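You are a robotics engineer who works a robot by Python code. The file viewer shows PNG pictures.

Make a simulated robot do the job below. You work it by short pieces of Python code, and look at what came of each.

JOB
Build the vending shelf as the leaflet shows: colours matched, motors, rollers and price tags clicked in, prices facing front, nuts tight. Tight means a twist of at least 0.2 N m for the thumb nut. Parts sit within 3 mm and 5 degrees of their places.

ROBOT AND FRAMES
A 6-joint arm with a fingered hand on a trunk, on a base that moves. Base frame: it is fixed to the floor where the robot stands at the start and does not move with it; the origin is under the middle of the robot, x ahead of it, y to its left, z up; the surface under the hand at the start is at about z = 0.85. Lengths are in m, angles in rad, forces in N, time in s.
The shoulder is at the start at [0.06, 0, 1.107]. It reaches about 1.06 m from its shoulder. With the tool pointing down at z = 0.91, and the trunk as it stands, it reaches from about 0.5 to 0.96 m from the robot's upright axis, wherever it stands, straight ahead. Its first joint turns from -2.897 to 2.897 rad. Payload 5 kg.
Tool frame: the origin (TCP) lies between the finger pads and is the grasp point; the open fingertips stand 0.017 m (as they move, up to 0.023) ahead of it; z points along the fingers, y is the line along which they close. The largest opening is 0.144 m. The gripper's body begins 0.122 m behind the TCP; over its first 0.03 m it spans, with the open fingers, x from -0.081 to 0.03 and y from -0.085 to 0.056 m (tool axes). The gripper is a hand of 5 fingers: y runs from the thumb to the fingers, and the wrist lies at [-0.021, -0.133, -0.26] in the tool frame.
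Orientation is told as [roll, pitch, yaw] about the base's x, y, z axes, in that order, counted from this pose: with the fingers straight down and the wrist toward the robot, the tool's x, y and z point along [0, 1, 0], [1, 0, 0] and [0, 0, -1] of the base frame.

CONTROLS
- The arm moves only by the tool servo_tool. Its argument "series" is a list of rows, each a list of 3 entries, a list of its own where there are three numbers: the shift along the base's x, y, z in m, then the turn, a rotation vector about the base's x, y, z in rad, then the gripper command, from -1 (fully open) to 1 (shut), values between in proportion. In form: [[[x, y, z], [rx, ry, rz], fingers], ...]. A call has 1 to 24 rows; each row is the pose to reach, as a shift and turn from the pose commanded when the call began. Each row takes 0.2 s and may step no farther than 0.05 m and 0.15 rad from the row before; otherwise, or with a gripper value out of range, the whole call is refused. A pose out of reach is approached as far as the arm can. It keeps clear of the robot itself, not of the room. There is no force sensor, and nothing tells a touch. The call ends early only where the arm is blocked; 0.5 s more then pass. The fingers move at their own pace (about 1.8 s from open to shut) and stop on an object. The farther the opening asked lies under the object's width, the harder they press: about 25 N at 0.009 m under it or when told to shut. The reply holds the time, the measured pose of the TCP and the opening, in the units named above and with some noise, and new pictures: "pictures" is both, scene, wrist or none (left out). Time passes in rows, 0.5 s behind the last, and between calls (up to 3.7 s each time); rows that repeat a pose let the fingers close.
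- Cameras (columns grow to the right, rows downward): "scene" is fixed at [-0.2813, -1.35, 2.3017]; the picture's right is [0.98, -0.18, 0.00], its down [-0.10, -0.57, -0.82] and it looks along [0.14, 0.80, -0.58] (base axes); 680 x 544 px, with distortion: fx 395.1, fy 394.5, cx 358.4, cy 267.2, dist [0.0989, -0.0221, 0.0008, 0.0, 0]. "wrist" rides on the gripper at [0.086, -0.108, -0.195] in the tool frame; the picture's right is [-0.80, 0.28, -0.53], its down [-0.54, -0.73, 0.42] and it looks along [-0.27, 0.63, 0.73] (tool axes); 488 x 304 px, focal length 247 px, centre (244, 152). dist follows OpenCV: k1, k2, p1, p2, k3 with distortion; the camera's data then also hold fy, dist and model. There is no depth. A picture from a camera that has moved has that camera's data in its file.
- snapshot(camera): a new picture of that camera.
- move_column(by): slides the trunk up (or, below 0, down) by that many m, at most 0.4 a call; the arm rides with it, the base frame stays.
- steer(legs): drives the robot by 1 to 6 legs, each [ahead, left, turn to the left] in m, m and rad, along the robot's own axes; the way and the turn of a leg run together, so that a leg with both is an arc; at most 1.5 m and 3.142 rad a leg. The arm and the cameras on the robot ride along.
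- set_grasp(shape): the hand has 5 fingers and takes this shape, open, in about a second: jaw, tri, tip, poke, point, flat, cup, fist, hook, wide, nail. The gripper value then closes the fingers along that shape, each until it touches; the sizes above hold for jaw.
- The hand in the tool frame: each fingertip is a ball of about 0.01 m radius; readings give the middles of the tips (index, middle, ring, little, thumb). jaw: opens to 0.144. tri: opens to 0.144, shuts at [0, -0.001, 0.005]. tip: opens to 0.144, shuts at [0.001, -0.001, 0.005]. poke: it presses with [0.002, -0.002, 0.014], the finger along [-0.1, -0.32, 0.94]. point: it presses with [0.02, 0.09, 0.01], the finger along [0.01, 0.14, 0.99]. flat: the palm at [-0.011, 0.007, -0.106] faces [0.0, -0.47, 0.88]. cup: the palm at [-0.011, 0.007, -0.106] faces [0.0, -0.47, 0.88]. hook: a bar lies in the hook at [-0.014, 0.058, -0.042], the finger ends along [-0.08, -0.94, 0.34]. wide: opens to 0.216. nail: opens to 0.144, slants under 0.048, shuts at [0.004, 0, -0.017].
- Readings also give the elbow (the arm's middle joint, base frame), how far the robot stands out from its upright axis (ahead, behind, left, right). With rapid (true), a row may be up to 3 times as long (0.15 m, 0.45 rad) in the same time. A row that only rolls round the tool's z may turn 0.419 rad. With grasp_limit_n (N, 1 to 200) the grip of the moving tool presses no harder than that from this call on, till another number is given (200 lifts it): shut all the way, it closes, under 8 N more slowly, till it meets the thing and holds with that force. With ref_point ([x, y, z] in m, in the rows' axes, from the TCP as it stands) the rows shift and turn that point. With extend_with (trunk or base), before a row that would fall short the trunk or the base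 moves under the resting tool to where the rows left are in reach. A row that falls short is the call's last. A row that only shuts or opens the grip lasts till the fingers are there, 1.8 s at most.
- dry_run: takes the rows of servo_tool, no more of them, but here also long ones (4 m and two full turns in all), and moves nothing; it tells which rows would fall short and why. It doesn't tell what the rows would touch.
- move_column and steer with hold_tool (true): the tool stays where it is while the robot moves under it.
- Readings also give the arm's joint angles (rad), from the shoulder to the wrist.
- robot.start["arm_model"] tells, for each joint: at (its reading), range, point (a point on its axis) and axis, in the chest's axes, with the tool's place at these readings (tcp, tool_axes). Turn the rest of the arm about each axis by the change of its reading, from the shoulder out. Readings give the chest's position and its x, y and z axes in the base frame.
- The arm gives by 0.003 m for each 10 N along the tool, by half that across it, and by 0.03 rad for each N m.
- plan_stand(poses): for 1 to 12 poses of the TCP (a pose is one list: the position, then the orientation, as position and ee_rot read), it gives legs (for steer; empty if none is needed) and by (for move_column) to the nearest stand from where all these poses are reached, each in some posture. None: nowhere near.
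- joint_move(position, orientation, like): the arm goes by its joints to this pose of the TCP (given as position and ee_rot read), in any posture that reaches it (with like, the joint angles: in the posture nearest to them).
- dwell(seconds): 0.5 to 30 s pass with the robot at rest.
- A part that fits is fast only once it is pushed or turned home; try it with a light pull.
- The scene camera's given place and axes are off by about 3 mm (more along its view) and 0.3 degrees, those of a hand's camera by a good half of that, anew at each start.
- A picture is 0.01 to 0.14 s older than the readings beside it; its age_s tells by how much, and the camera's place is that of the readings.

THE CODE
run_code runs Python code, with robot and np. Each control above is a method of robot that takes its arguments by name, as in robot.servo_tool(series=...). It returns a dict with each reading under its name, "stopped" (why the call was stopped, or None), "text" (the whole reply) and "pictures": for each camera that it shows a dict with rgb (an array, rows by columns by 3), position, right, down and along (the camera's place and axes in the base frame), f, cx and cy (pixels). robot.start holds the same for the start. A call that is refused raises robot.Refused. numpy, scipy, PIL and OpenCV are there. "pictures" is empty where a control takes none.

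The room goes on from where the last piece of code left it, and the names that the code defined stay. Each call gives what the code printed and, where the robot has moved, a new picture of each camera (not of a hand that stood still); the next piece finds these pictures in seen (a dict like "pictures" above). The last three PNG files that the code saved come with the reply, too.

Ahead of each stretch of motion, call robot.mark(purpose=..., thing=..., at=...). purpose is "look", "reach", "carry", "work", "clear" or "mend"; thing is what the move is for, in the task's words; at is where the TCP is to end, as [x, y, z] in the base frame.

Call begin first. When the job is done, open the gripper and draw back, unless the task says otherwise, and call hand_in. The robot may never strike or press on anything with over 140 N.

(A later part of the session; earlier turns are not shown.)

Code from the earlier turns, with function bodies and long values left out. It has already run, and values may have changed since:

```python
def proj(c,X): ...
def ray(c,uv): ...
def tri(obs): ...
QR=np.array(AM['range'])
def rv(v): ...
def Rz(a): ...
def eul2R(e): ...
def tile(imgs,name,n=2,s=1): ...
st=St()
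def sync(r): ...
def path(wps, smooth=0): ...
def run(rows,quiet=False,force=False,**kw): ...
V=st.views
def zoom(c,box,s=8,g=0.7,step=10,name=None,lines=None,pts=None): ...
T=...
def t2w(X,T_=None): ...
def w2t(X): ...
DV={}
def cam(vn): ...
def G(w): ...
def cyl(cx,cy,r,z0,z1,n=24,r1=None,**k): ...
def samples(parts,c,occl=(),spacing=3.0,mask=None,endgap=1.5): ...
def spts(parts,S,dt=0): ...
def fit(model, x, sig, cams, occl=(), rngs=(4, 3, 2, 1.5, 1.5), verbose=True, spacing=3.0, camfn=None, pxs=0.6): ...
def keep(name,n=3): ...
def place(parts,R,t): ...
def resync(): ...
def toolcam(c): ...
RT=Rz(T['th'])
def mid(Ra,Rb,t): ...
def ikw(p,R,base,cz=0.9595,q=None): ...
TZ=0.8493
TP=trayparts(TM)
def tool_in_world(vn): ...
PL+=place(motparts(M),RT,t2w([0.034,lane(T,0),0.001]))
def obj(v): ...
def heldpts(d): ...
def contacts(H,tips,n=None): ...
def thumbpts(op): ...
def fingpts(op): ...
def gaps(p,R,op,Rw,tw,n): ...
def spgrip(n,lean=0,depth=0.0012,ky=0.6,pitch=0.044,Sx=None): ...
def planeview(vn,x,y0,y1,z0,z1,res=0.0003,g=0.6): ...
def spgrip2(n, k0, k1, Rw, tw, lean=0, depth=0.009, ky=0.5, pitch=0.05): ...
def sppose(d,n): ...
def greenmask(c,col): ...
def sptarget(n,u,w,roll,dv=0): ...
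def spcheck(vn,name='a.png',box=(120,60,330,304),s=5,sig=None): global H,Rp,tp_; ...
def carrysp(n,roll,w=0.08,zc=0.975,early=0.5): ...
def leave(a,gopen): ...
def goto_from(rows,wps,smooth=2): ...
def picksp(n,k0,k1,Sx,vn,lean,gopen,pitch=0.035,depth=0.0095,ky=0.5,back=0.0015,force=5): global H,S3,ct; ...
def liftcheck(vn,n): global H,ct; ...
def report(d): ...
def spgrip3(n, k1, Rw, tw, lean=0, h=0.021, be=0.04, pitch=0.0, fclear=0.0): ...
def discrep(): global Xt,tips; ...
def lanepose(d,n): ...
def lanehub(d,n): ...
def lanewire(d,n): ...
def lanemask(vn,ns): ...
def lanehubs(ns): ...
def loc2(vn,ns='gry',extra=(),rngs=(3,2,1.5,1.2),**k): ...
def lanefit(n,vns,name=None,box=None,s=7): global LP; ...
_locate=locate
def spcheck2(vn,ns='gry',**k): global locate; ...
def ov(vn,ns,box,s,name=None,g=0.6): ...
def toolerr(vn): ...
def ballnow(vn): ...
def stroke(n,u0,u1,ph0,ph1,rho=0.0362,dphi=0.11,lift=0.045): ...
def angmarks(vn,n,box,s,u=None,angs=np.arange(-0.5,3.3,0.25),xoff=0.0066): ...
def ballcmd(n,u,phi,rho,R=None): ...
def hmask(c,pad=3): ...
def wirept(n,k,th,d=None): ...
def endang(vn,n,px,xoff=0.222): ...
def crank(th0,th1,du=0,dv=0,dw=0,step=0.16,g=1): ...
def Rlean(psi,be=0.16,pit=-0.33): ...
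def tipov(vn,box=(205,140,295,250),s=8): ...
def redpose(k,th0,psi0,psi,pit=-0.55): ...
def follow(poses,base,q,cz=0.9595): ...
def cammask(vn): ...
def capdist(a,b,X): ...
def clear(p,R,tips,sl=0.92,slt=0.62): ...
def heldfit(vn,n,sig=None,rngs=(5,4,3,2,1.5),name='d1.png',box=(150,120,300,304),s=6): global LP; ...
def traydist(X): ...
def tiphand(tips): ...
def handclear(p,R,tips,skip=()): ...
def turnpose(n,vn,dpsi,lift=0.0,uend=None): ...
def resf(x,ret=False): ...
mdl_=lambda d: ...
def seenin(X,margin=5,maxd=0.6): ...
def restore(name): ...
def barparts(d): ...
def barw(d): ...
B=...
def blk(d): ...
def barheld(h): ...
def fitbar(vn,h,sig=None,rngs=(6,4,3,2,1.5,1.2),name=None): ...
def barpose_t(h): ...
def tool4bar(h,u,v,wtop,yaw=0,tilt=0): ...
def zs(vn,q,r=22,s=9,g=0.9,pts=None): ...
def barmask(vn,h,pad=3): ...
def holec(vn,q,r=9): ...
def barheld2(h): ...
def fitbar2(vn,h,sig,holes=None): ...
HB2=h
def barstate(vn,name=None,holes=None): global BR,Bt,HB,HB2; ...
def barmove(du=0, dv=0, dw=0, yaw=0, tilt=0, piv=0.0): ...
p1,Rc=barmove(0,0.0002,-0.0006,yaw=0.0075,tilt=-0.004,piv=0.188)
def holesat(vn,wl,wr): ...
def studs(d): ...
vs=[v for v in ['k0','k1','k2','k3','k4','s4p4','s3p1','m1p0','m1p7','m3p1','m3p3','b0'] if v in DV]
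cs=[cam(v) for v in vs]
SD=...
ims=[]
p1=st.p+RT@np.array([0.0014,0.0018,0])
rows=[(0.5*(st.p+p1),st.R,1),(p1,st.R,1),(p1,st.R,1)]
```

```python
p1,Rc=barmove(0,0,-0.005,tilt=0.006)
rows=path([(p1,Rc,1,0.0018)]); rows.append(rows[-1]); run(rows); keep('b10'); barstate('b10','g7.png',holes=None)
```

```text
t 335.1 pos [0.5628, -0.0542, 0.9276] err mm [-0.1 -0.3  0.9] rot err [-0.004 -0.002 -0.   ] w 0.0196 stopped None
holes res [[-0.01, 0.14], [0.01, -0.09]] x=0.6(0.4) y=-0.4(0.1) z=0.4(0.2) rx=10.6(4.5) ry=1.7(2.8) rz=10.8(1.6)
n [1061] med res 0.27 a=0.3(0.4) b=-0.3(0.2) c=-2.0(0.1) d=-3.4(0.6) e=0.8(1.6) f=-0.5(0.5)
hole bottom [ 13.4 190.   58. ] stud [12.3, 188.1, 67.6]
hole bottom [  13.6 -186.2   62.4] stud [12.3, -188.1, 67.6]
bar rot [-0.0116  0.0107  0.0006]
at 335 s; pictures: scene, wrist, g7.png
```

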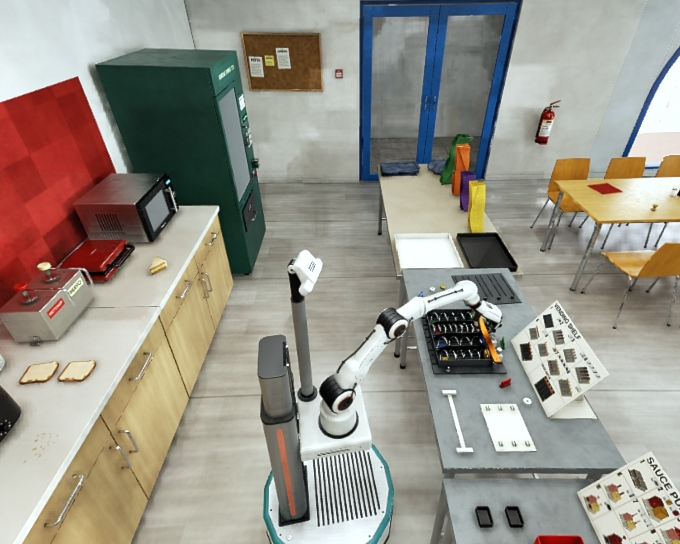

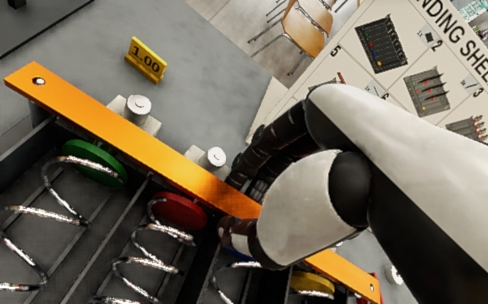

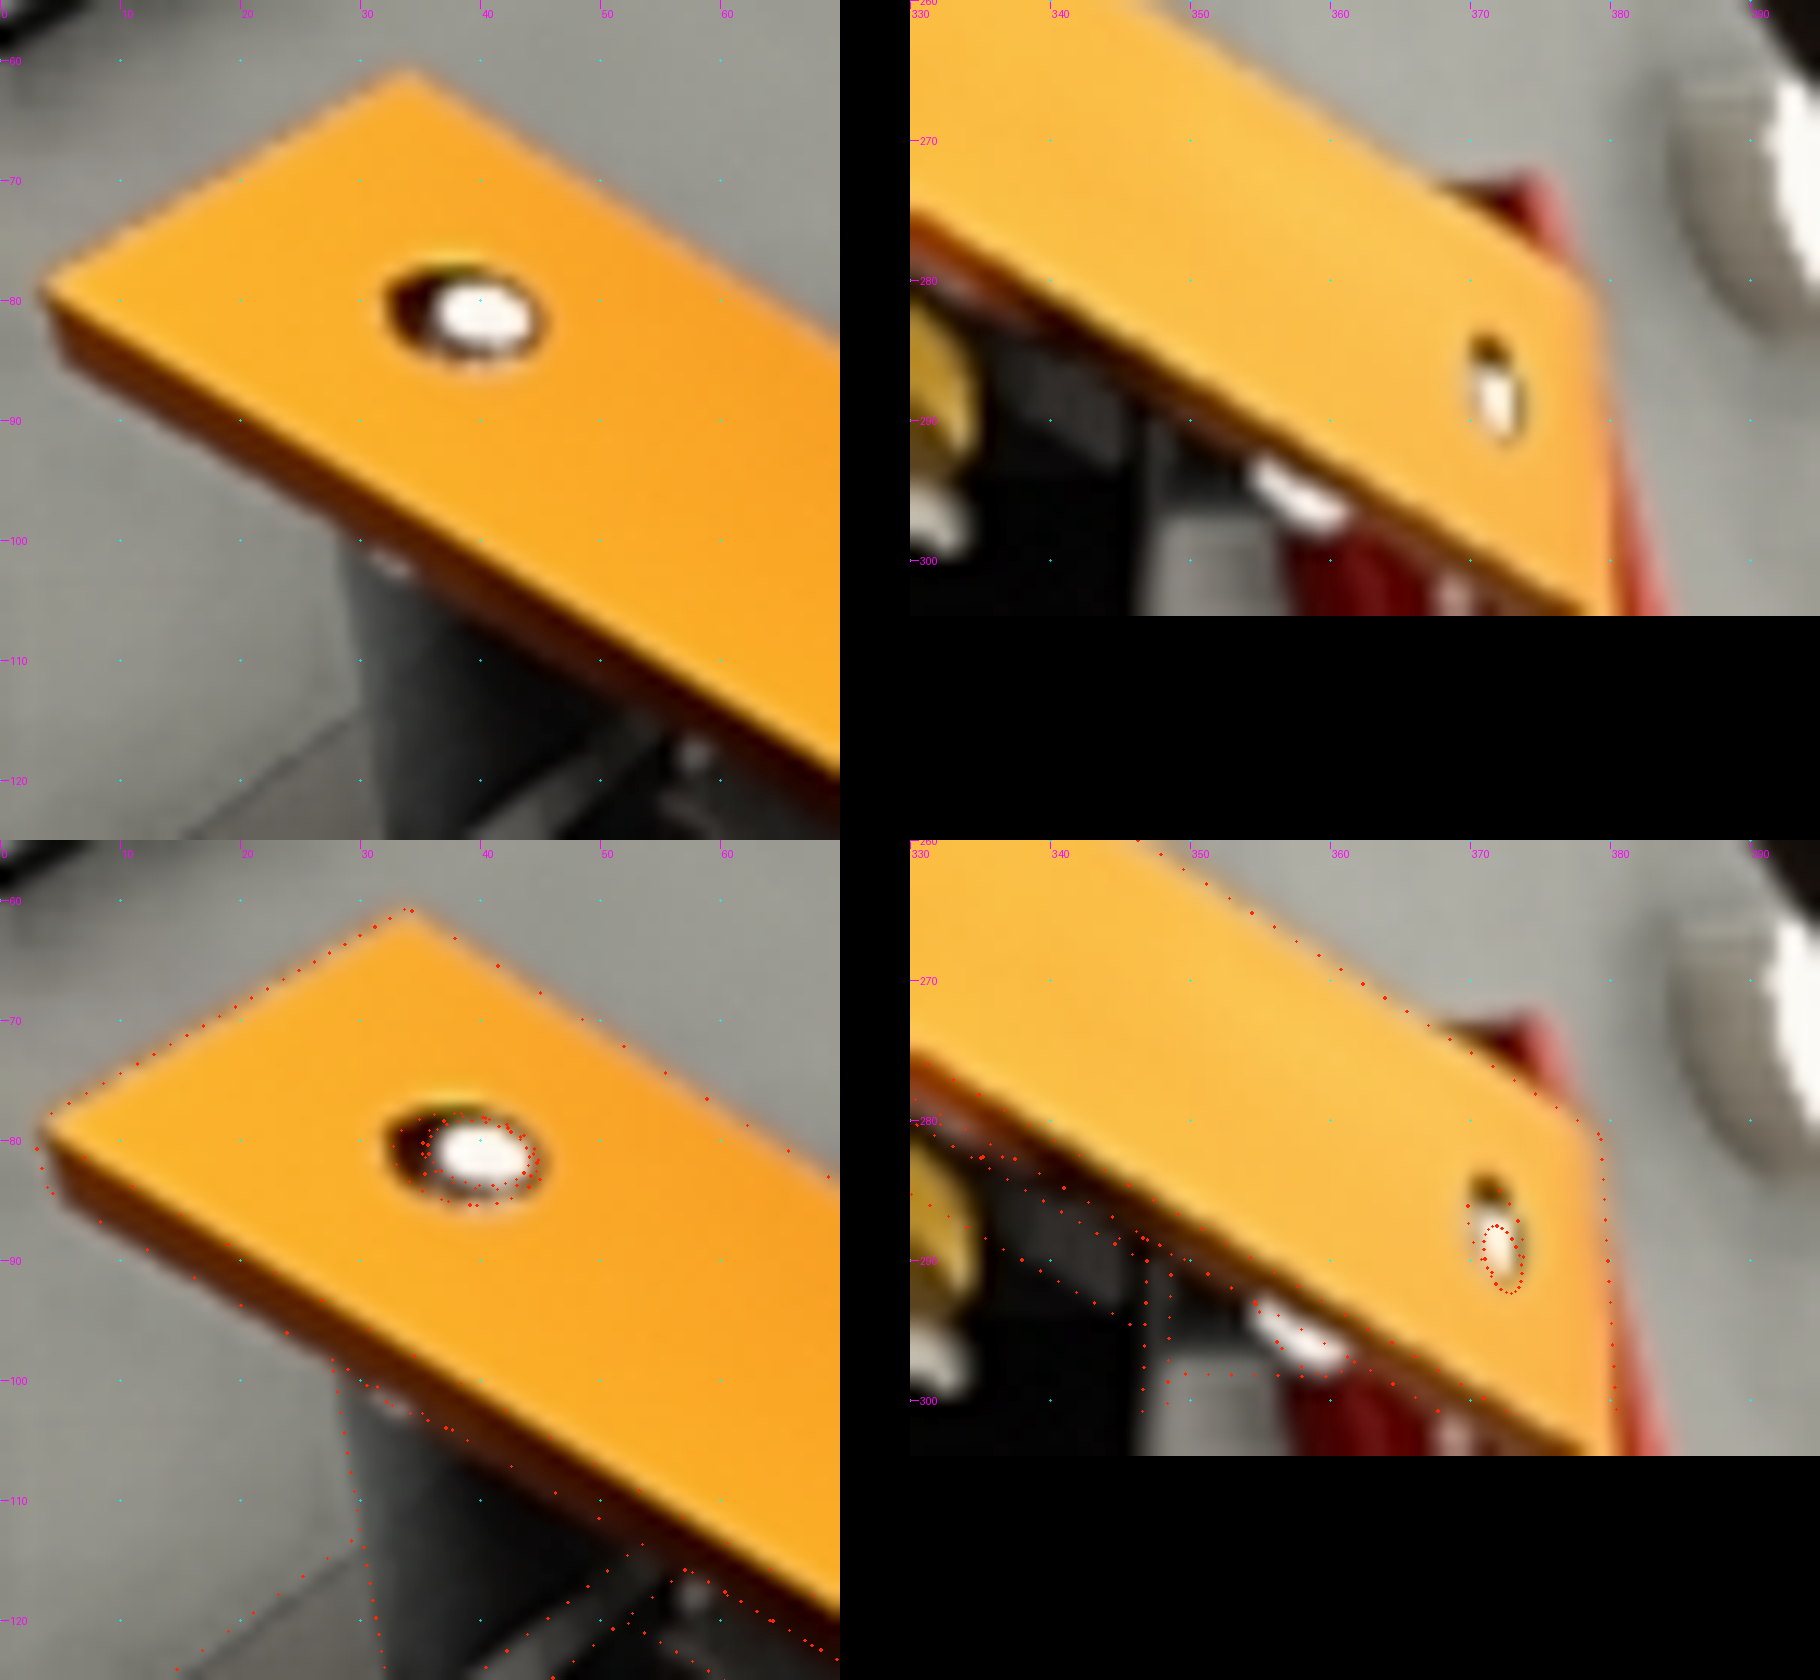

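```python
p1,Rc=barmove(-0.0004,-0.0008,-0.0055)
rows=path([(p1,Rc,1,0.003)]); rows.append(rows[-1]); run(rows)
g=G(0.034); rows=[(p1,Rc,g),(p1,Rc,g)]+[(p1+[0,0,d],Rc,g) for d in (0.008,0.022,0.04)]
robot.mark(purpose='clear',thing='bar',at=[float(x) for x in rows[-1][0]])
run(rows); keep('b11')
BP=place(barparts(B),RT,t2w([0.0125,0,0.0549]))
def allmask(vn): return lanemask(vn,'grby')
DV['b11']=_locate('b11',parts=TP+PL,mask=allmask('b11'),occl=lanehubs('grby')+BP[:1],sp=0.0015,sr=0.002)
c=cam('b11'); c['mask']=hmask(c,3)
bt=lambda d:place(barparts(B),RT@Rz(d['a'])@rv(np.array([d['ti'],0,0])),t2w([d['u'],d['v'],d['w']]))[:1]
BD=fit(bt,dict(u=0.0125,v=0,w=0.0549,a=0,ti=0),dict(u=.0006,v=.0006,w=.003,a=.002,ti=.01),[c],occl=lanehubs('grby'),rngs=(3,2,1.5,1.2),spacing=1.5)
P_=bt(BD); zoom(c,(0,40,488,304),3,0.8,name='g8.png',pts=spts(P_,samples(P_,c,(),2.5,c['mask'],0.3)));
```

```text
t 335.7 pos [0.5625, -0.0553, 0.9283] err mm [ 0.1 -0.6  7.1] rot err [-0.002 -0.002 -0.   ] w 0.0195 stopped None
t 338.0 pos [0.5644, -0.0559, 0.9626] err mm [ 2.  -1.2  1.4] rot err [-0.002 -0.002 -0.001] w 0.0339 stopped None
n [1143] med res 0.29 a=-0.7(0.4) b=0.2(0.2) c=0.1(0.1) d=-2.4(0.7) e=-1.0(1.4) f=-1.3(0.5)
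n [317] med res 0.14 u=13.0(0.1) v=0.2(0.3) w=56.4(0.3) a=-0.2(1.1) ti=-3.1(2.5)
at 338 s; pictures: scene, wrist, g8.png
```

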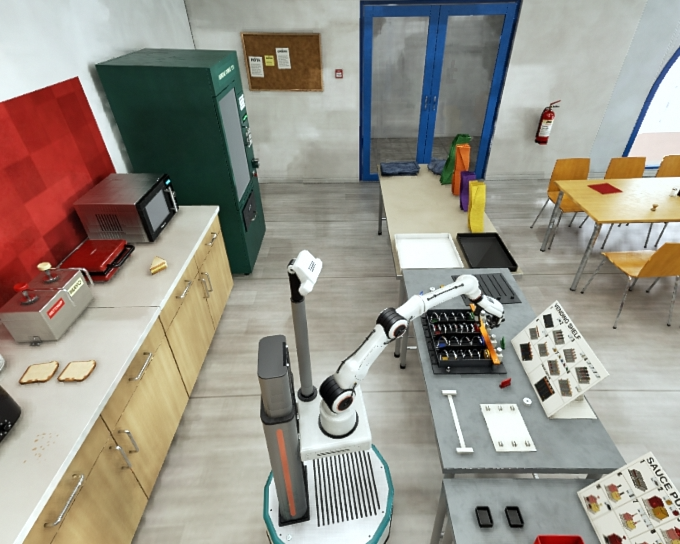

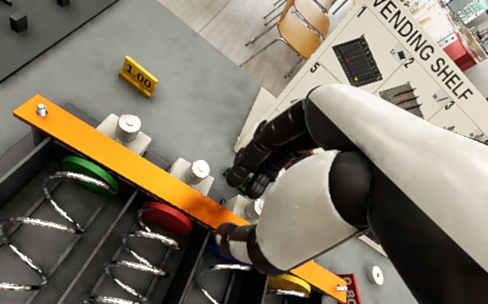

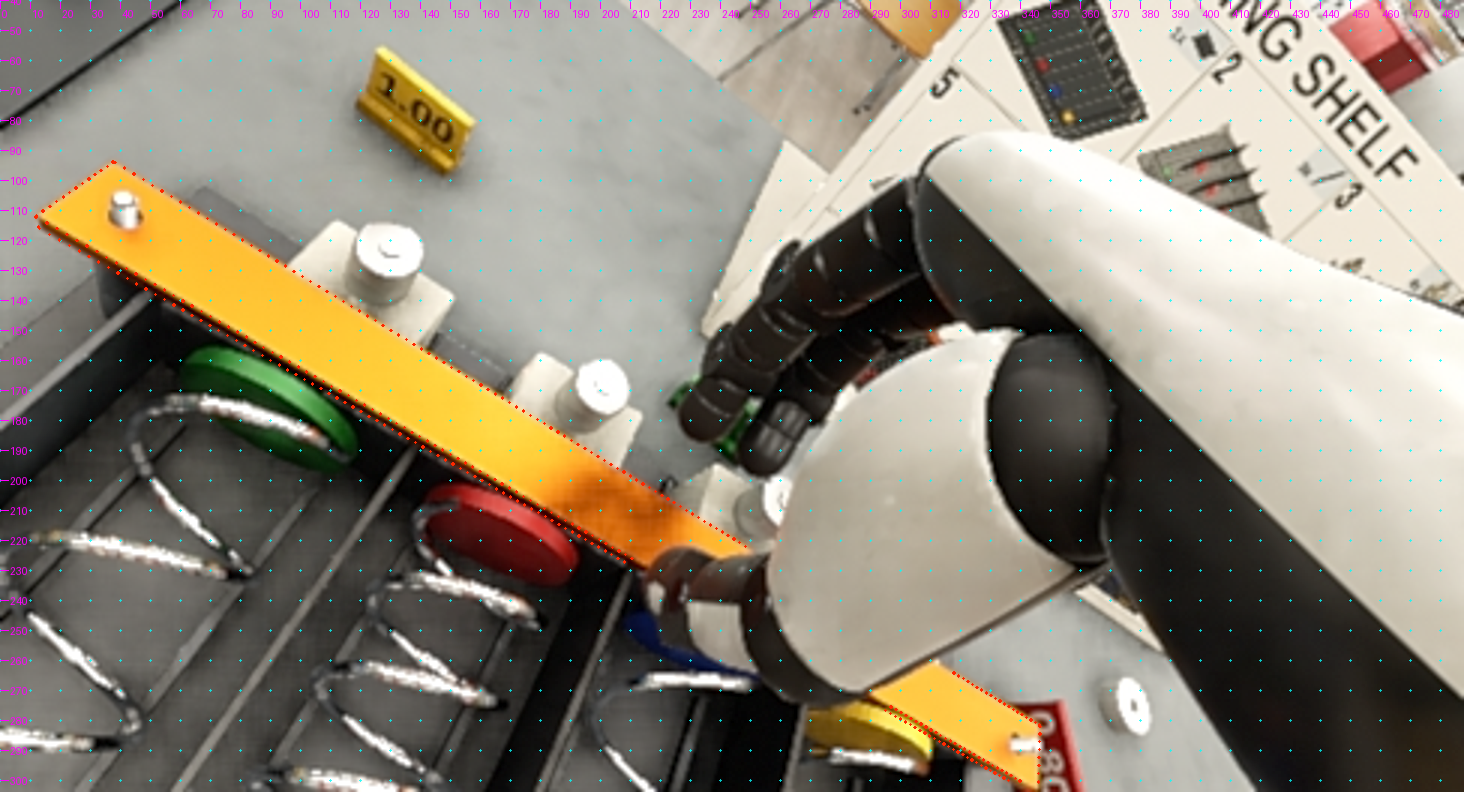

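```python
N1,e=tri([(cam('k5'),(66,157.5)),(cam('k6'),(105,131)),(cam('k8'),(92,106.5)),(cam('k10'),(87,151.5))]); print(N1,e)
N2,e=tri([(cam('k6'),(58,58)),(cam('k8'),(43,32)),(cam('k10'),(35,89))]); print(N2,e)
v1=sorted(seenin(N1,22,0.5),key=lambda t:t[1]); v2=sorted(seenin(N2,22,0.5),key=lambda t:t[1]); print(v1[:25]); print(v2[:15])
names=[]; 
for t in v1:
    if t[0][:3] not in [n[0][:3] for n in names]: names.append(t)
tile([zs(t[0],t[2],24,8,0.8) for t in names[:15]],'h1.png',5); print([t[0] for t in names[:15]])
```

```text
[0.4505 0.2701 0.8592] [array([-0.4,  0.2]), array([-0.1,  0.2]), array([0.2, 0. ]), array([ 0.3, -0.3])]
[0.525  0.3842 0.856 ] [array([-0.4, -0.3]), array([ 0.5, -0.6]), array([0. , 0.8])]
[('k7', 0.32, [110, 116]), ('k8', 0.33, [92, 107]), ('s1p2', 0.34, [66, 182]), ('k5', 0.34, [66, 158]), ('k6', 0.34, [105, 131]), ('k9', 0.34, [91, 133]), ('k10', 0.35, [87, 151]), ('s1p1', 0.36, [74, 192]), ('s1p0', 0.38, [77, 204]), ('d1p13', 0.42, [252, 99]), ('d1p12', 0.43, [243, 109]), ('k14', 0.43, [36, 163]), ('d1p4', 0.44, [233, 112]), ('d1p8', 0.44, [240, 113]), ('d1p9', 0.44, [244, 111]), ('d1p10', 0.44, [243, 110]), ('d1p11', 0.44, [242, 110]), ('d1p1', 0.45, [237, 118]), ('d1p2', 0.45, [237, 118]), ('d1p3', 0.45, [232, 117]), ('d1p5', 0.45, [238, 114]), ('d1p6', 0.45, [237, 115]), ('d1p7', 0.45, [238, 117]), ('d1p0', 0.46, [238, 117]), ('s1g4', 0.46, [376, 279])]
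[('m0', 0.37, [129, 212]), ('m2g1', 0.37, [320, 275]), ('m2g0', 0.4, [294, 278]), ('k7', 0.42, [60, 42]), ('k6', 0.43, [58, 58]), ('k8', 0.43, [44, 31]), ('k9', 0.44, [36, 72]), ('s1p2', 0.45, [33, 114]), ('k10', 0.45, [35, 90]), ('s1p1', 0.46, [41, 125]), ('s1p0', 0.47, [44, 138])]
['k7', 'k8', 's1p2', 'k5', 'k6', 'k9', 'k10', 'd1p13', 'k14', 's1g4', 'd2p3']
at 338 s; pictures: h1.png
```

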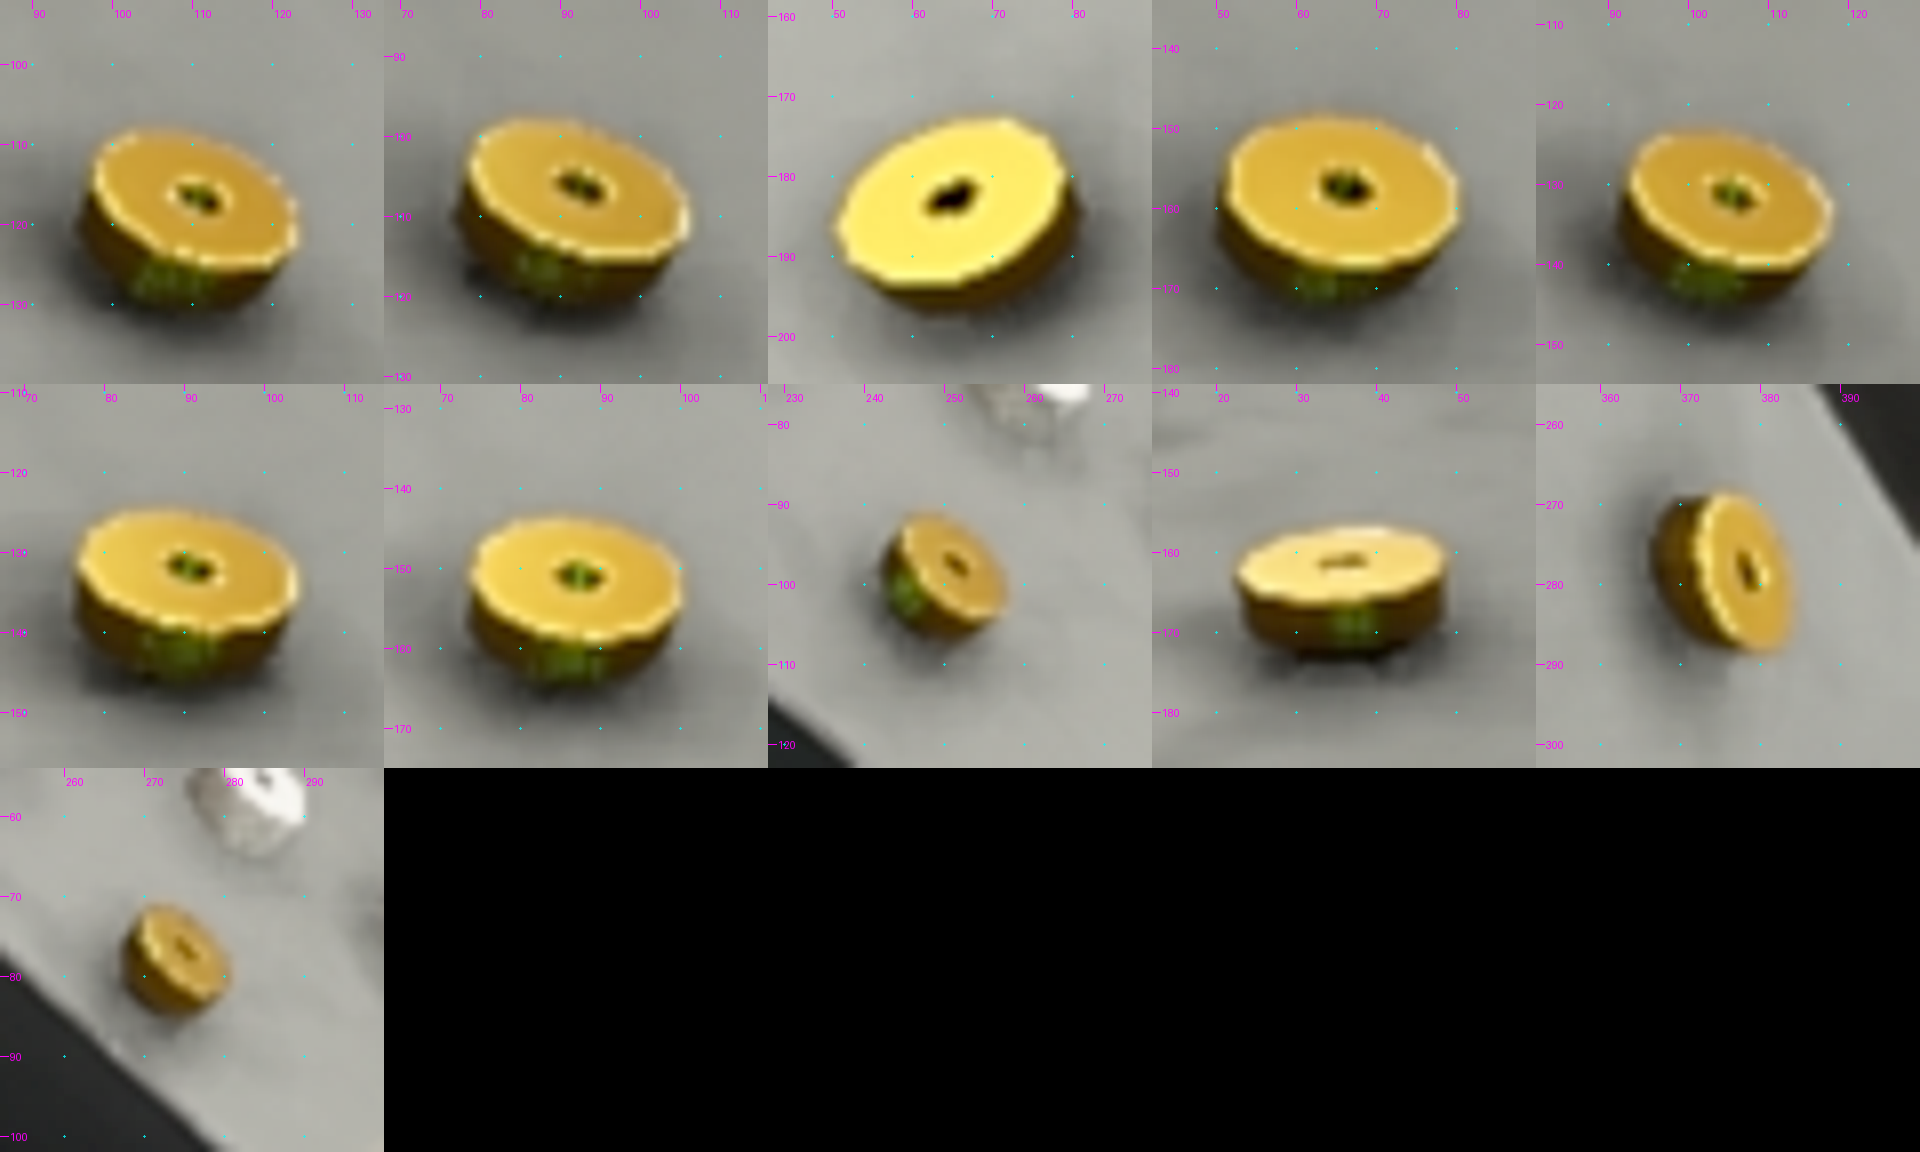

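```python
def nutparts(d):  # origin: bottom centre
    return [cyl(0,0,d['nr'],d['nb'],d['nh'],12),cyl(0,0,d['nbr'],0,d['nb']+0.0005,16),cyl(0,0,d['nhr'],d['nh']-0.0005,d['nh']+0.00002,16,skip=lambda a,b,s:not(a>=16 and b>=16))]
def nutw(d,k): return place(nutparts(d),Rz(d['a%d'%k]),[d['x%d'%k],d['y%d'%k],TZ])
NU=dict(nr=0.0145,nb=0.003,nh=0.013,nbr=0.008,nhr=0.003,x1=0.448,y1=0.269,a1=0.,x2=0.521,y2=0.382,a2=0.)
vs=['k5','k7','k8','k9','k10','k14','s1p2','s1p0','d1p13','m0','m2g0','m2g1']
for v in vs:
    if v not in DV: DV[v]=np.zeros(6)
cs=[cam(v) for v in vs]
for c in cs: c['mask']=hmask(c,3)
best=None
NU=fit(lambda d:nutw(d,1)+nutw(d,2),NU,dict(nr=.002,nb=.002,nh=.003,nbr=.002,nhr=.0005,x1=.003,y1=.003,x2=.003,y2=.003,a1=0.2,a2=0.2),cs,rngs=(4,3,2,1.5,1.2),spacing=1.0)
ims=[]
for vn,k in [('k5',1),('k8',1),('k14',1),('s1p2',1),('d1p13',1),('m0',2),('m2g1',2),('k8',2)]:
    c=cam(vn); q=proj(c,np.array([NU['x%d'%k],NU['y%d'%k],TZ+0.007])); P_=nutw(NU,k); ims.append(zoom(c,(int(q[0])-20,int(q[1])-18,int(q[0])+20,int(q[1])+18),12,0.55,pts=spts(P_,samples(P_,c,(),1.5,None,0.2))))
tile(ims,'h2.png',4)
```

```text
n [119, 159, 181, 168, 147, 77, 166, 124, 78, 58, 39, 70] med res 0.29 nr=13.8(0.0) nb=3.6(0.1) nh=12.3(0.1) nbr=10.8(0.2) nhr=2.6(0.2) x1=448.4(0.1) y1=268.7(0.1) x2=518.1(0.1) y2=379.1(0.1) a1=110.7(10.8) a2=-49.8(14.4)
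at 338 s; pictures: h2.png
```

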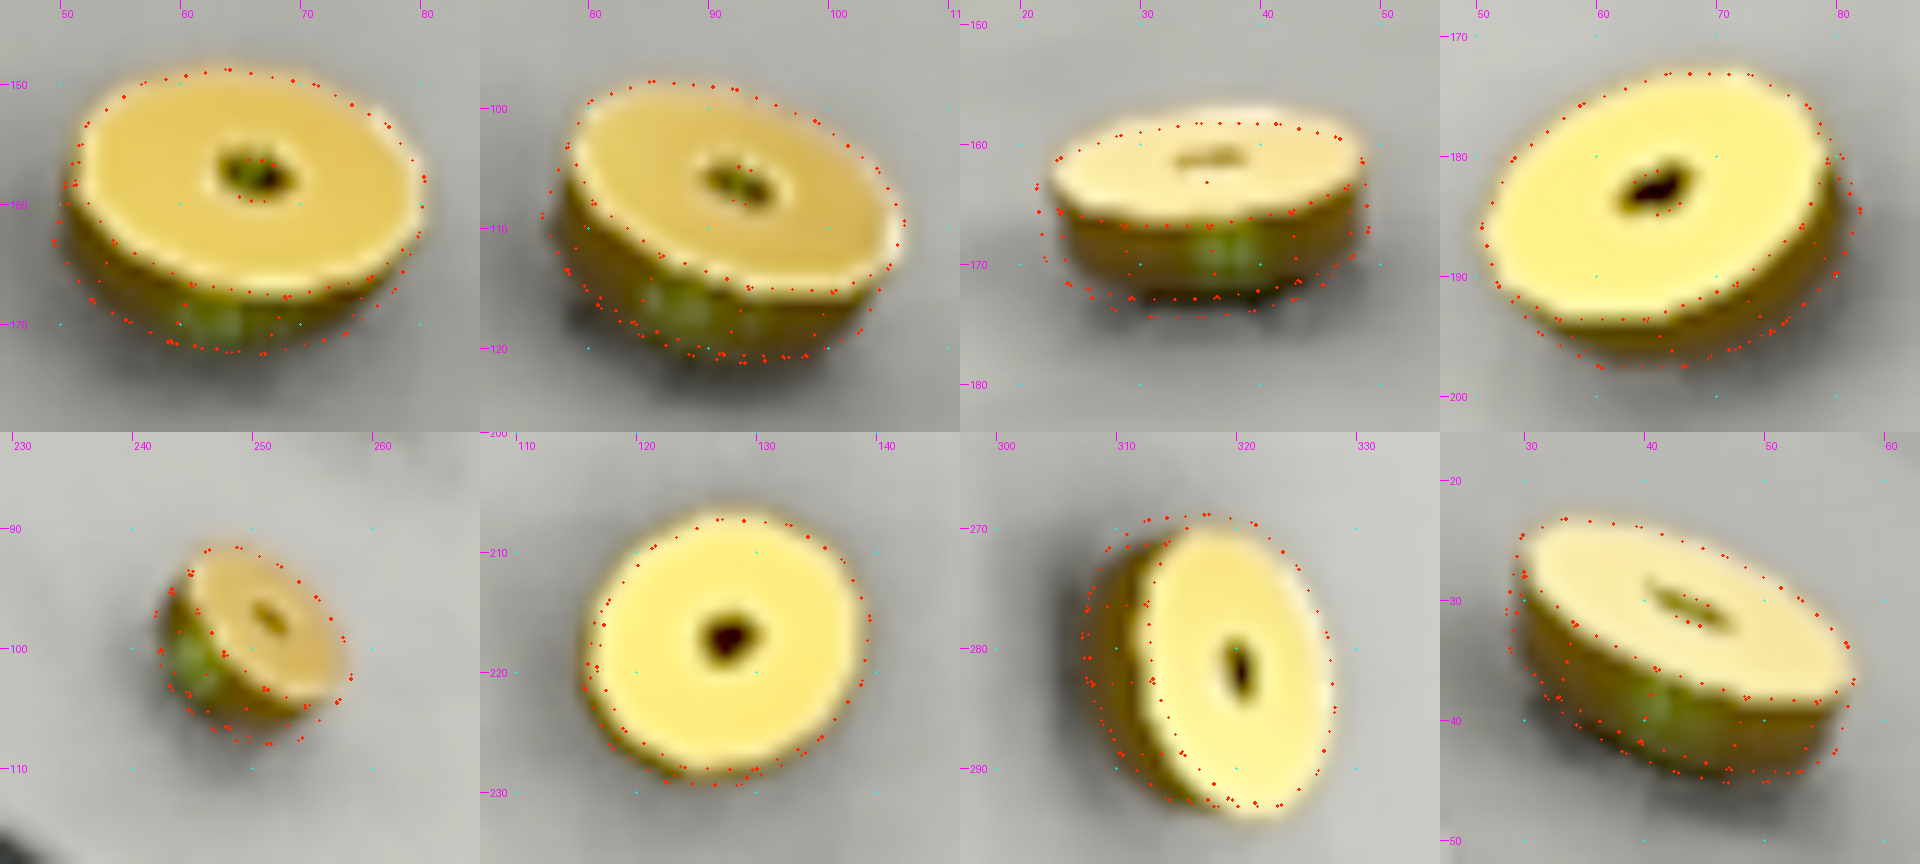

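```python
NU.update(nr=0.0136,nh=0.0128,nbr=0.008,nhr=0.003)
PLs=t2w([0.0126,0.1881,0.072]); PRs=t2w([0.0126,-0.1881,0.072]); print(PLs,PRs)
def yawrange(p,base,cz=0.9595):
    az=np.arctan2(p[1]-base[1],p[0]-base[0]-0.06); out=[]
    for sgn in (1,-1):
        q,e=ikw(p,eul2R([0,0,az]),base,cz); y=az
        while abs(y-az)<3.2:
            q2,e=ikw(p,eul2R([0,0,y+sgn*0.1]),base,cz,q)
            if e>1e-3 or np.abs(q2-q).max()>0.6 or (np.minimum(q2-QR[:,0],QR[:,1]-q2)[[0,1,3,4,5,6]]<0.06).any(): break
            q=q2; y+=sgn*0.1
        out.append(round(y,2))
    return out,round(out[0]-out[1],2),round(az,2)
for base in [(-0.04,0.08,0),(-0.08,0.05,0),(-0.12,0.05,0),(-0.04,0.0,0),(-0.18,0.0,0)]:
    print(base,'L',yawrange(PLs,base),'R',yawrange(PRs,base),'n1',yawrange(np.array([0.448,0.269,0.867]),base),'n2',yawrange(np.array([0.518,0.379,0.867]),base))
```

```text
[0.5879 0.1313 0.9323] [ 0.534  -0.241   0.9323]
(-0.04, 0.08, 0) L ([np.float64(1.99), np.float64(-2.41)], np.float64(4.4), np.float64(0.09)) R ([np.float64(1.34), np.float64(-2.86)], np.float64(4.2), np.float64(-0.56)) n1 ([np.float64(2.42), np.float64(-2.78)], np.float64(5.2), np.float64(0.42)) n2 ([np.float64(2.54), np.float64(-2.36)], np.float64(4.9), np.float64(0.54))
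(-0.08, 0.05, 0) L ([np.float64(2.03), np.float64(-2.17)], np.float64(4.2), np.float64(0.13)) R ([np.float64(1.42), np.float64(-2.68)], np.float64(4.1), np.float64(-0.48)) n1 ([np.float64(2.44), np.float64(-2.76)], np.float64(5.2), np.float64(0.44)) n2 ([np.float64(2.55), np.float64(-1.85)], np.float64(4.4), np.float64(0.55))
(-0.12, 0.05, 0) L ([np.float64(2.02), np.float64(-1.98)], np.float64(4.0), np.float64(0.12)) R ([np.float64(1.34), np.float64(-2.56)], np.float64(3.9), np.float64(-0.46)) n1 ([np.float64(2.41), np.float64(-2.79)], np.float64(5.2), np.float64(0.41)) n2 ([np.float64(2.42), np.float64(-1.68)], np.float64(4.1), np.float64(0.52))
(-0.04, 0.0, 0) L ([np.float64(2.13), np.float64(-2.27)], np.float64(4.4), np.float64(0.23)) R ([np.float64(1.46), np.float64(-2.94)], np.float64(4.4), np.float64(-0.44)) n1 ([np.float64(2.56), np.float64(-2.64)], np.float64(5.2), np.float64(0.56)) n2 ([np.float64(2.65), np.float64(-1.85)], np.float64(4.5), np.float64(0.65))
(-0.18, 0.0, 0) L ([np.float64(1.58), np.float64(-1.52)], np.float64(3.1), np.float64(0.18)) R ([np.float64(1.15), np.float64(-2.25)], np.float64(3.4), np.float64(-0.35)) n1 ([np.float64(2.44), np.float64(-2.06)], np.float64(4.5), np.float64(0.44)) n2 ([np.float64(1.84), np.float64(-1.16)], np.float64(3.0), np.float64(0.54))
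at 338 s; pictures: none, as the robot has not moved
```

```python
pn1=np.array([NU['x1'],NU['y1'],TZ+0.017])
robot.mark(purpose='reach',thing='thumb nut',at=[float(x) for x in pn1])
g=st.g; r=robot.steer(legs=[[0.20,0.40,0.0]],hold_tool=True); print(r['text']); sync(r); st.g=g; resync()
RN=eul2R([0,0,1.75]); hov=pn1+[0,0,0.05]
rows=path([(st.p+[-0.02,0.08,0.015],mid(st.R,RN,0.25),G(0.04),0.045,0.145),(hov+[0.02,-0.06,0.045],mid(st.R,RN,0.85),G(0.044),0.045,0.145),(hov,RN,G(0.044),0.03,0.145)],2)
print(len(rows)); run(rows); keep('n0'); print(st.r['fingertips'],st.r['joint angles'])
DV['n0']=np.zeros(6); c=cam('n0'); c['mask']=hmask(c,3)
def fitnut(vn,k,name=None):
    global NU
    if vn not in DV: DV[vn]=np.zeros(6)
    c=cam(vn); c['mask']=hmask(c,2)
    NU=fit(lambda d:nutw(d,k)[:1],NU,{'x%d'%k:.003,'y%d'%k:.003,'a%d'%k:0.2},[c],rngs=(5,4,3,2,1.5,1.2),spacing=1.0)
    pw,Rw=tool_in_world(vn); print('nut top in tool',((np.array([NU['x%d'%k],NU['y%d'%k],TZ+NU['nh']])-pw)@Rw*1000).round(1),'off',((pw-st.p)*1000).round(1))
    if name:
        P_=nutw(NU,k); zoom(c,(150,140,300,290),6,0.7,name=name,pts=spts(P_,samples(P_,c,(),1.5,c['mask'],0.2)))
fitnut('n0',1,'h3.png')
```

```text
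time_s: 347.3
position: [0.5643, -0.0548, 0.9638]
ee_rot: [-0.009, -0.003, -0.124]
gripper_width: 0.0339
shape: tri
fingertips: [[0.0121, 0.0274, 0.0058], [-0.0126, 0.0266, 0.0051], [-0.0358, -0.01, -0.0784], [-0.0522, -0.0126, -0.0879], [-0.0003, -0.0278, 0.004]]
joint angles: [0.309, -0.003, 0.0, 1.89, -0.021, 0.719, -0.463]
elbow: [0.0458, 0.0597, 1.3151]
trunk travel left (down, up): [-0.37, 0.22]
robot x, y, heading: [-0.051, 0.0721, 0.017]
stands out: [0.695, 0.319, 0.319, 0.319]
chest position: [-0.0517, 0.0693, 0.9618]
chest axes: [[0.9999, 0.0151, -0.0007], [-0.0151, 0.9999, 0.0], [0.0007, 0.0, 1.0]]
resync [-1.2  0.9 -0.6] [0.0014 0.0027 0.0001]
15
t 350.8 pos [0.4472, 0.2659, 0.9162] err mm [-1.2 -2.8 -0.1] rot err [-0.004 -0.003  0.003] w 0.0423 stopped None
[[0.0125, 0.0323, 0.006], [-0.012, 0.0321, 0.0062], [-0.0358, -0.01, -0.0784], [-0.0522, -0.0126, -0.0879], [-0.0002, -0.0333, 0.0042]] [-0.127, 0.164, 0.0, 1.81, 0.236, 1.511, -2.292]
n [55] med res 0.16 x1=446.5(0.2) y1=267.3(0.2) a1=205.1(47.9)
nut top in tool [ 0.2  0.5 53. ] off [-1.7 -1.5 -1.2]
at 351 s; pictures: scene, wrist, h3.png
```

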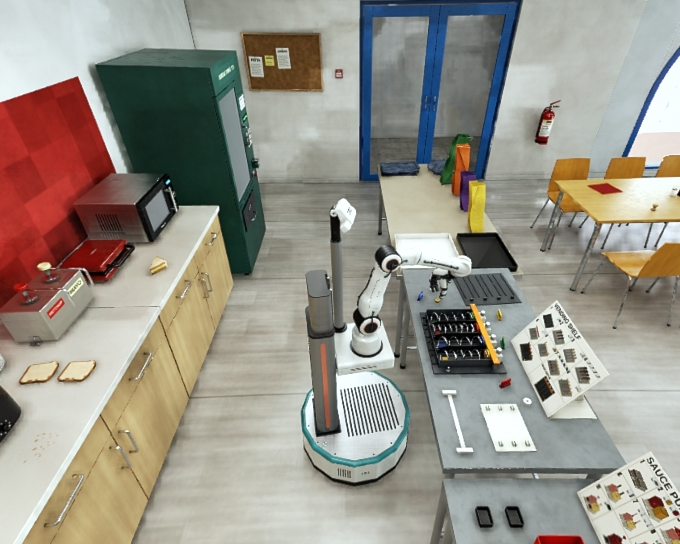

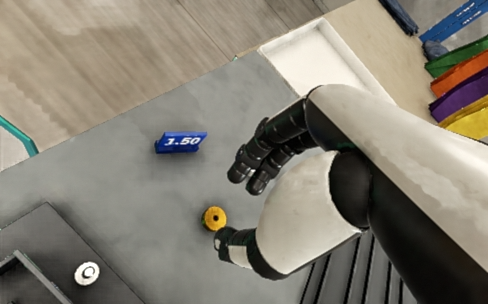

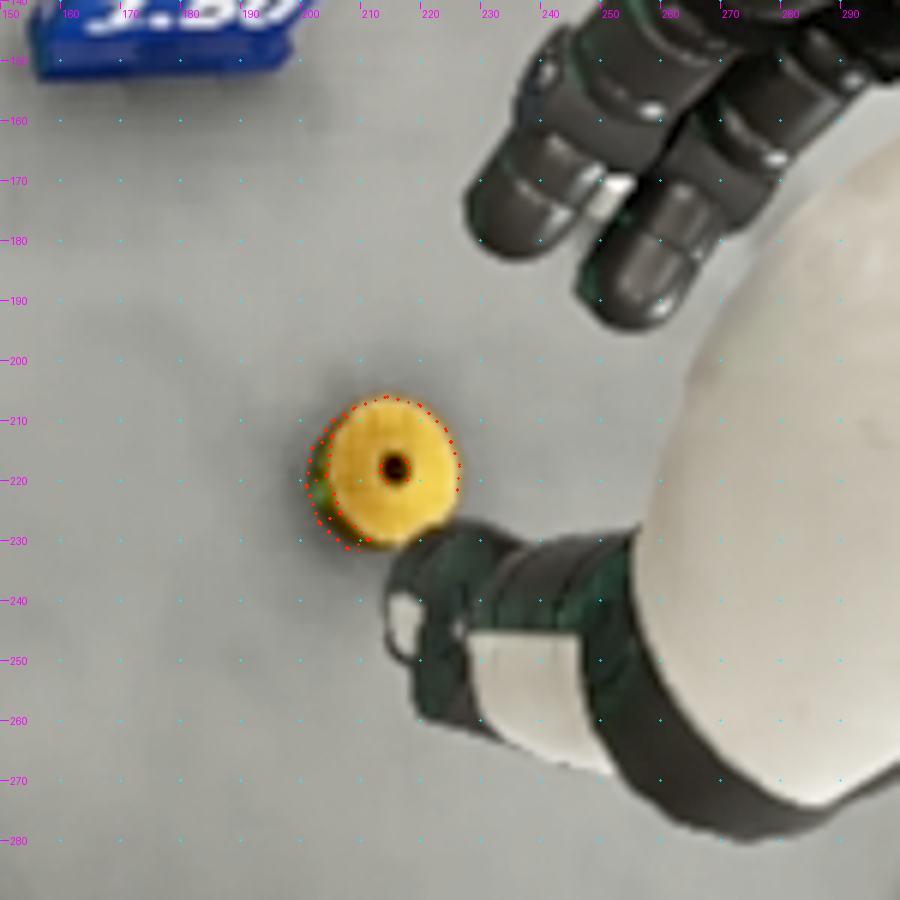

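```python
DV['n0']=_locate('n0',parts=TP+PL,mask=lanemask('n0','g'),sp=0.0015,sr=0.002); fitnut('n0',1)
pw,Rw=tool_in_world('n0'); OFF=pw-st.p
tgt=np.array([NU['x1'],NU['y1'],TZ+0.0168])-RN@np.array([0,0.001,0])-OFF
rows=path([(tgt+[0,0,0.008],RN,st.g,0.02),(tgt,RN,st.g,0.004)]); rows.append(rows[-1]); run(rows); keep('n1'); print(st.r['fingertips'])
DV['n1']=_locate('n1',parts=TP+PL,mask=lanemask('n1','g'),sp=0.0015,sr=0.002); fitnut('n1',1,'h4.png')
```

```text
n [155] med res 0.25 a=1.6(0.5) b=0.9(0.3) c=0.7(0.7) d=-0.6(1.4) e=-0.5(1.9) f=0.3(1.4)
n [54] med res 0.15 x1=448.3(0.2) y1=268.3(0.2) a1=218.0(45.2)
nut top in tool [-0.   0.7 53.6] off [-0.1 -0.7 -0.6]
t 353.0 pos [0.4493, 0.2675, 0.8683] err mm [ 0.8 -0.6  1.6] rot err [ 0.002  0.    -0.002] w 0.0428 stopped None
[[0.0125, 0.0323, 0.006], [-0.012, 0.0321, 0.0062], [-0.0358, -0.01, -0.0784], [-0.0522, -0.0126, -0.0879], [-0.0014, -0.0326, 0.0043]]
n [174] med res 0.14 a=1.3(0.4) b=-0.1(0.2) c=1.3(0.5) d=-0.7(1.2) e=-0.6(1.9) f=-1.1(1.2)
n [95] med res 0.19 x1=449.3(0.1) y1=268.8(0.1) a1=176.5(30.7)
nut top in tool [1.2 0.4 5.3] off [2.1 0.5 0.8]
at 353 s; pictures: scene, wrist, h4.png
```

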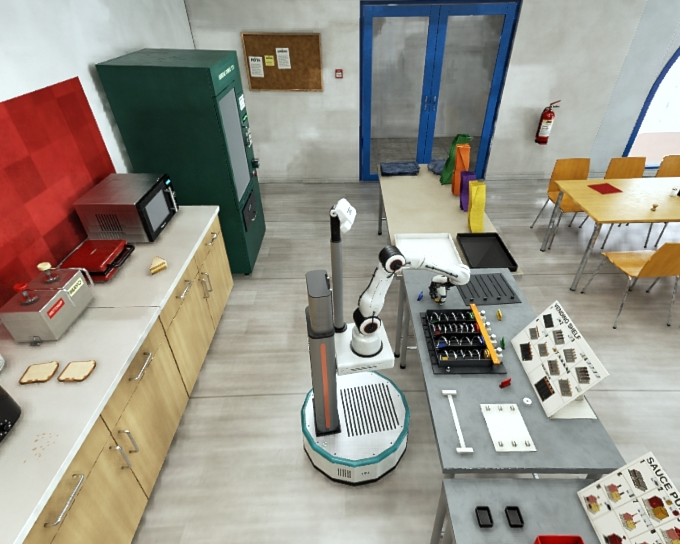

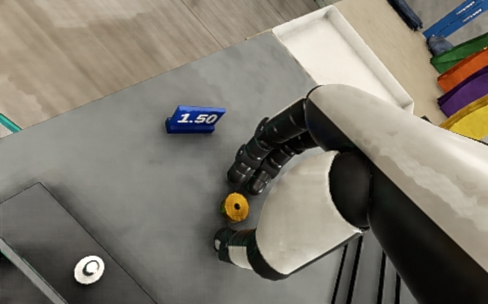

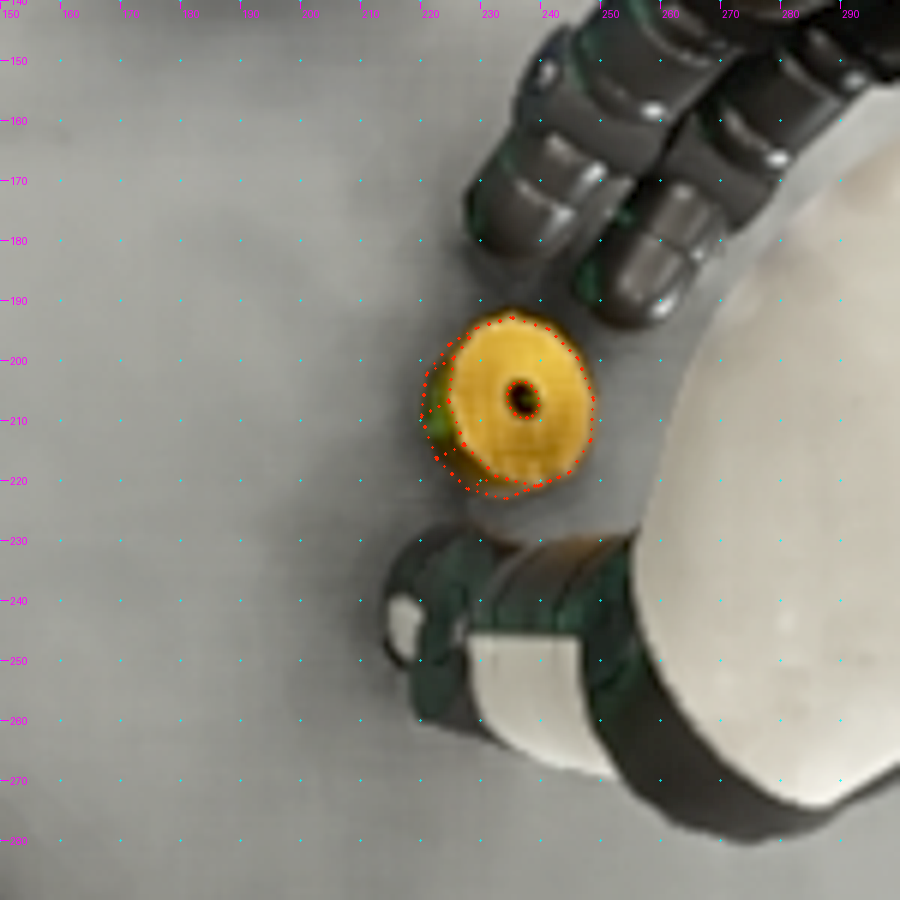

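```python
a=st.p+RN@np.array([0.001,0,0])
rows=[(a,RN,1)]*4
run(rows,grasp_limit_n=9); print(st.r['fingertips'])
robot.mark(purpose='carry',thing='thumb nut',at=[float(x) for x in PLs])
rows=path([(a+[0,0,0.008],RN,1,0.004),(a+[0,0,0.03],RN,1,0.012)]); run(rows); keep('n2'); print(st.r['fingertips'])
def nutheld(h): return place(nutparts(NU),rv(np.array([h['rx'],h['ry'],0]))@Rz(h['rz'])@np.array([[0,1,0],[1,0,0],[0,0,-1.]]),np.array([h['x'],h['y'],h['z']])+rv(np.array([h['rx'],h['ry'],0]))@[0,0,NU['nh']])
zoom(V['n2'],(195,160,285,250),11,0.7,name='h5.png');
```

```text
t 354.3 pos [0.4467, 0.2687, 0.8685] err mm [-0.9  0.8  1.8] rot err [ 0.     0.    -0.002] w 0.015 stopped None
[[0.0131, 0.0178, 0.0064], [-0.0124, 0.0178, 0.0058], [-0.0358, -0.01, -0.0784], [-0.0522, -0.0126, -0.0879], [0.0007, -0.0225, 0.0048]]
t 355.6 pos [0.4507, 0.267, 0.8973] err mm [ 3.1 -0.9  0.6] rot err [ 0.002 -0.002 -0.002] w 0.0172 stopped None
[[0.0131, 0.0178, 0.0064], [-0.0124, 0.0181, 0.0049], [-0.035, -0.0073, -0.0916], [-0.0522, -0.0085, -0.0985], [0.0, -0.0205, 0.0035]]
at 356 s; pictures: scene, wrist, h5.png
```

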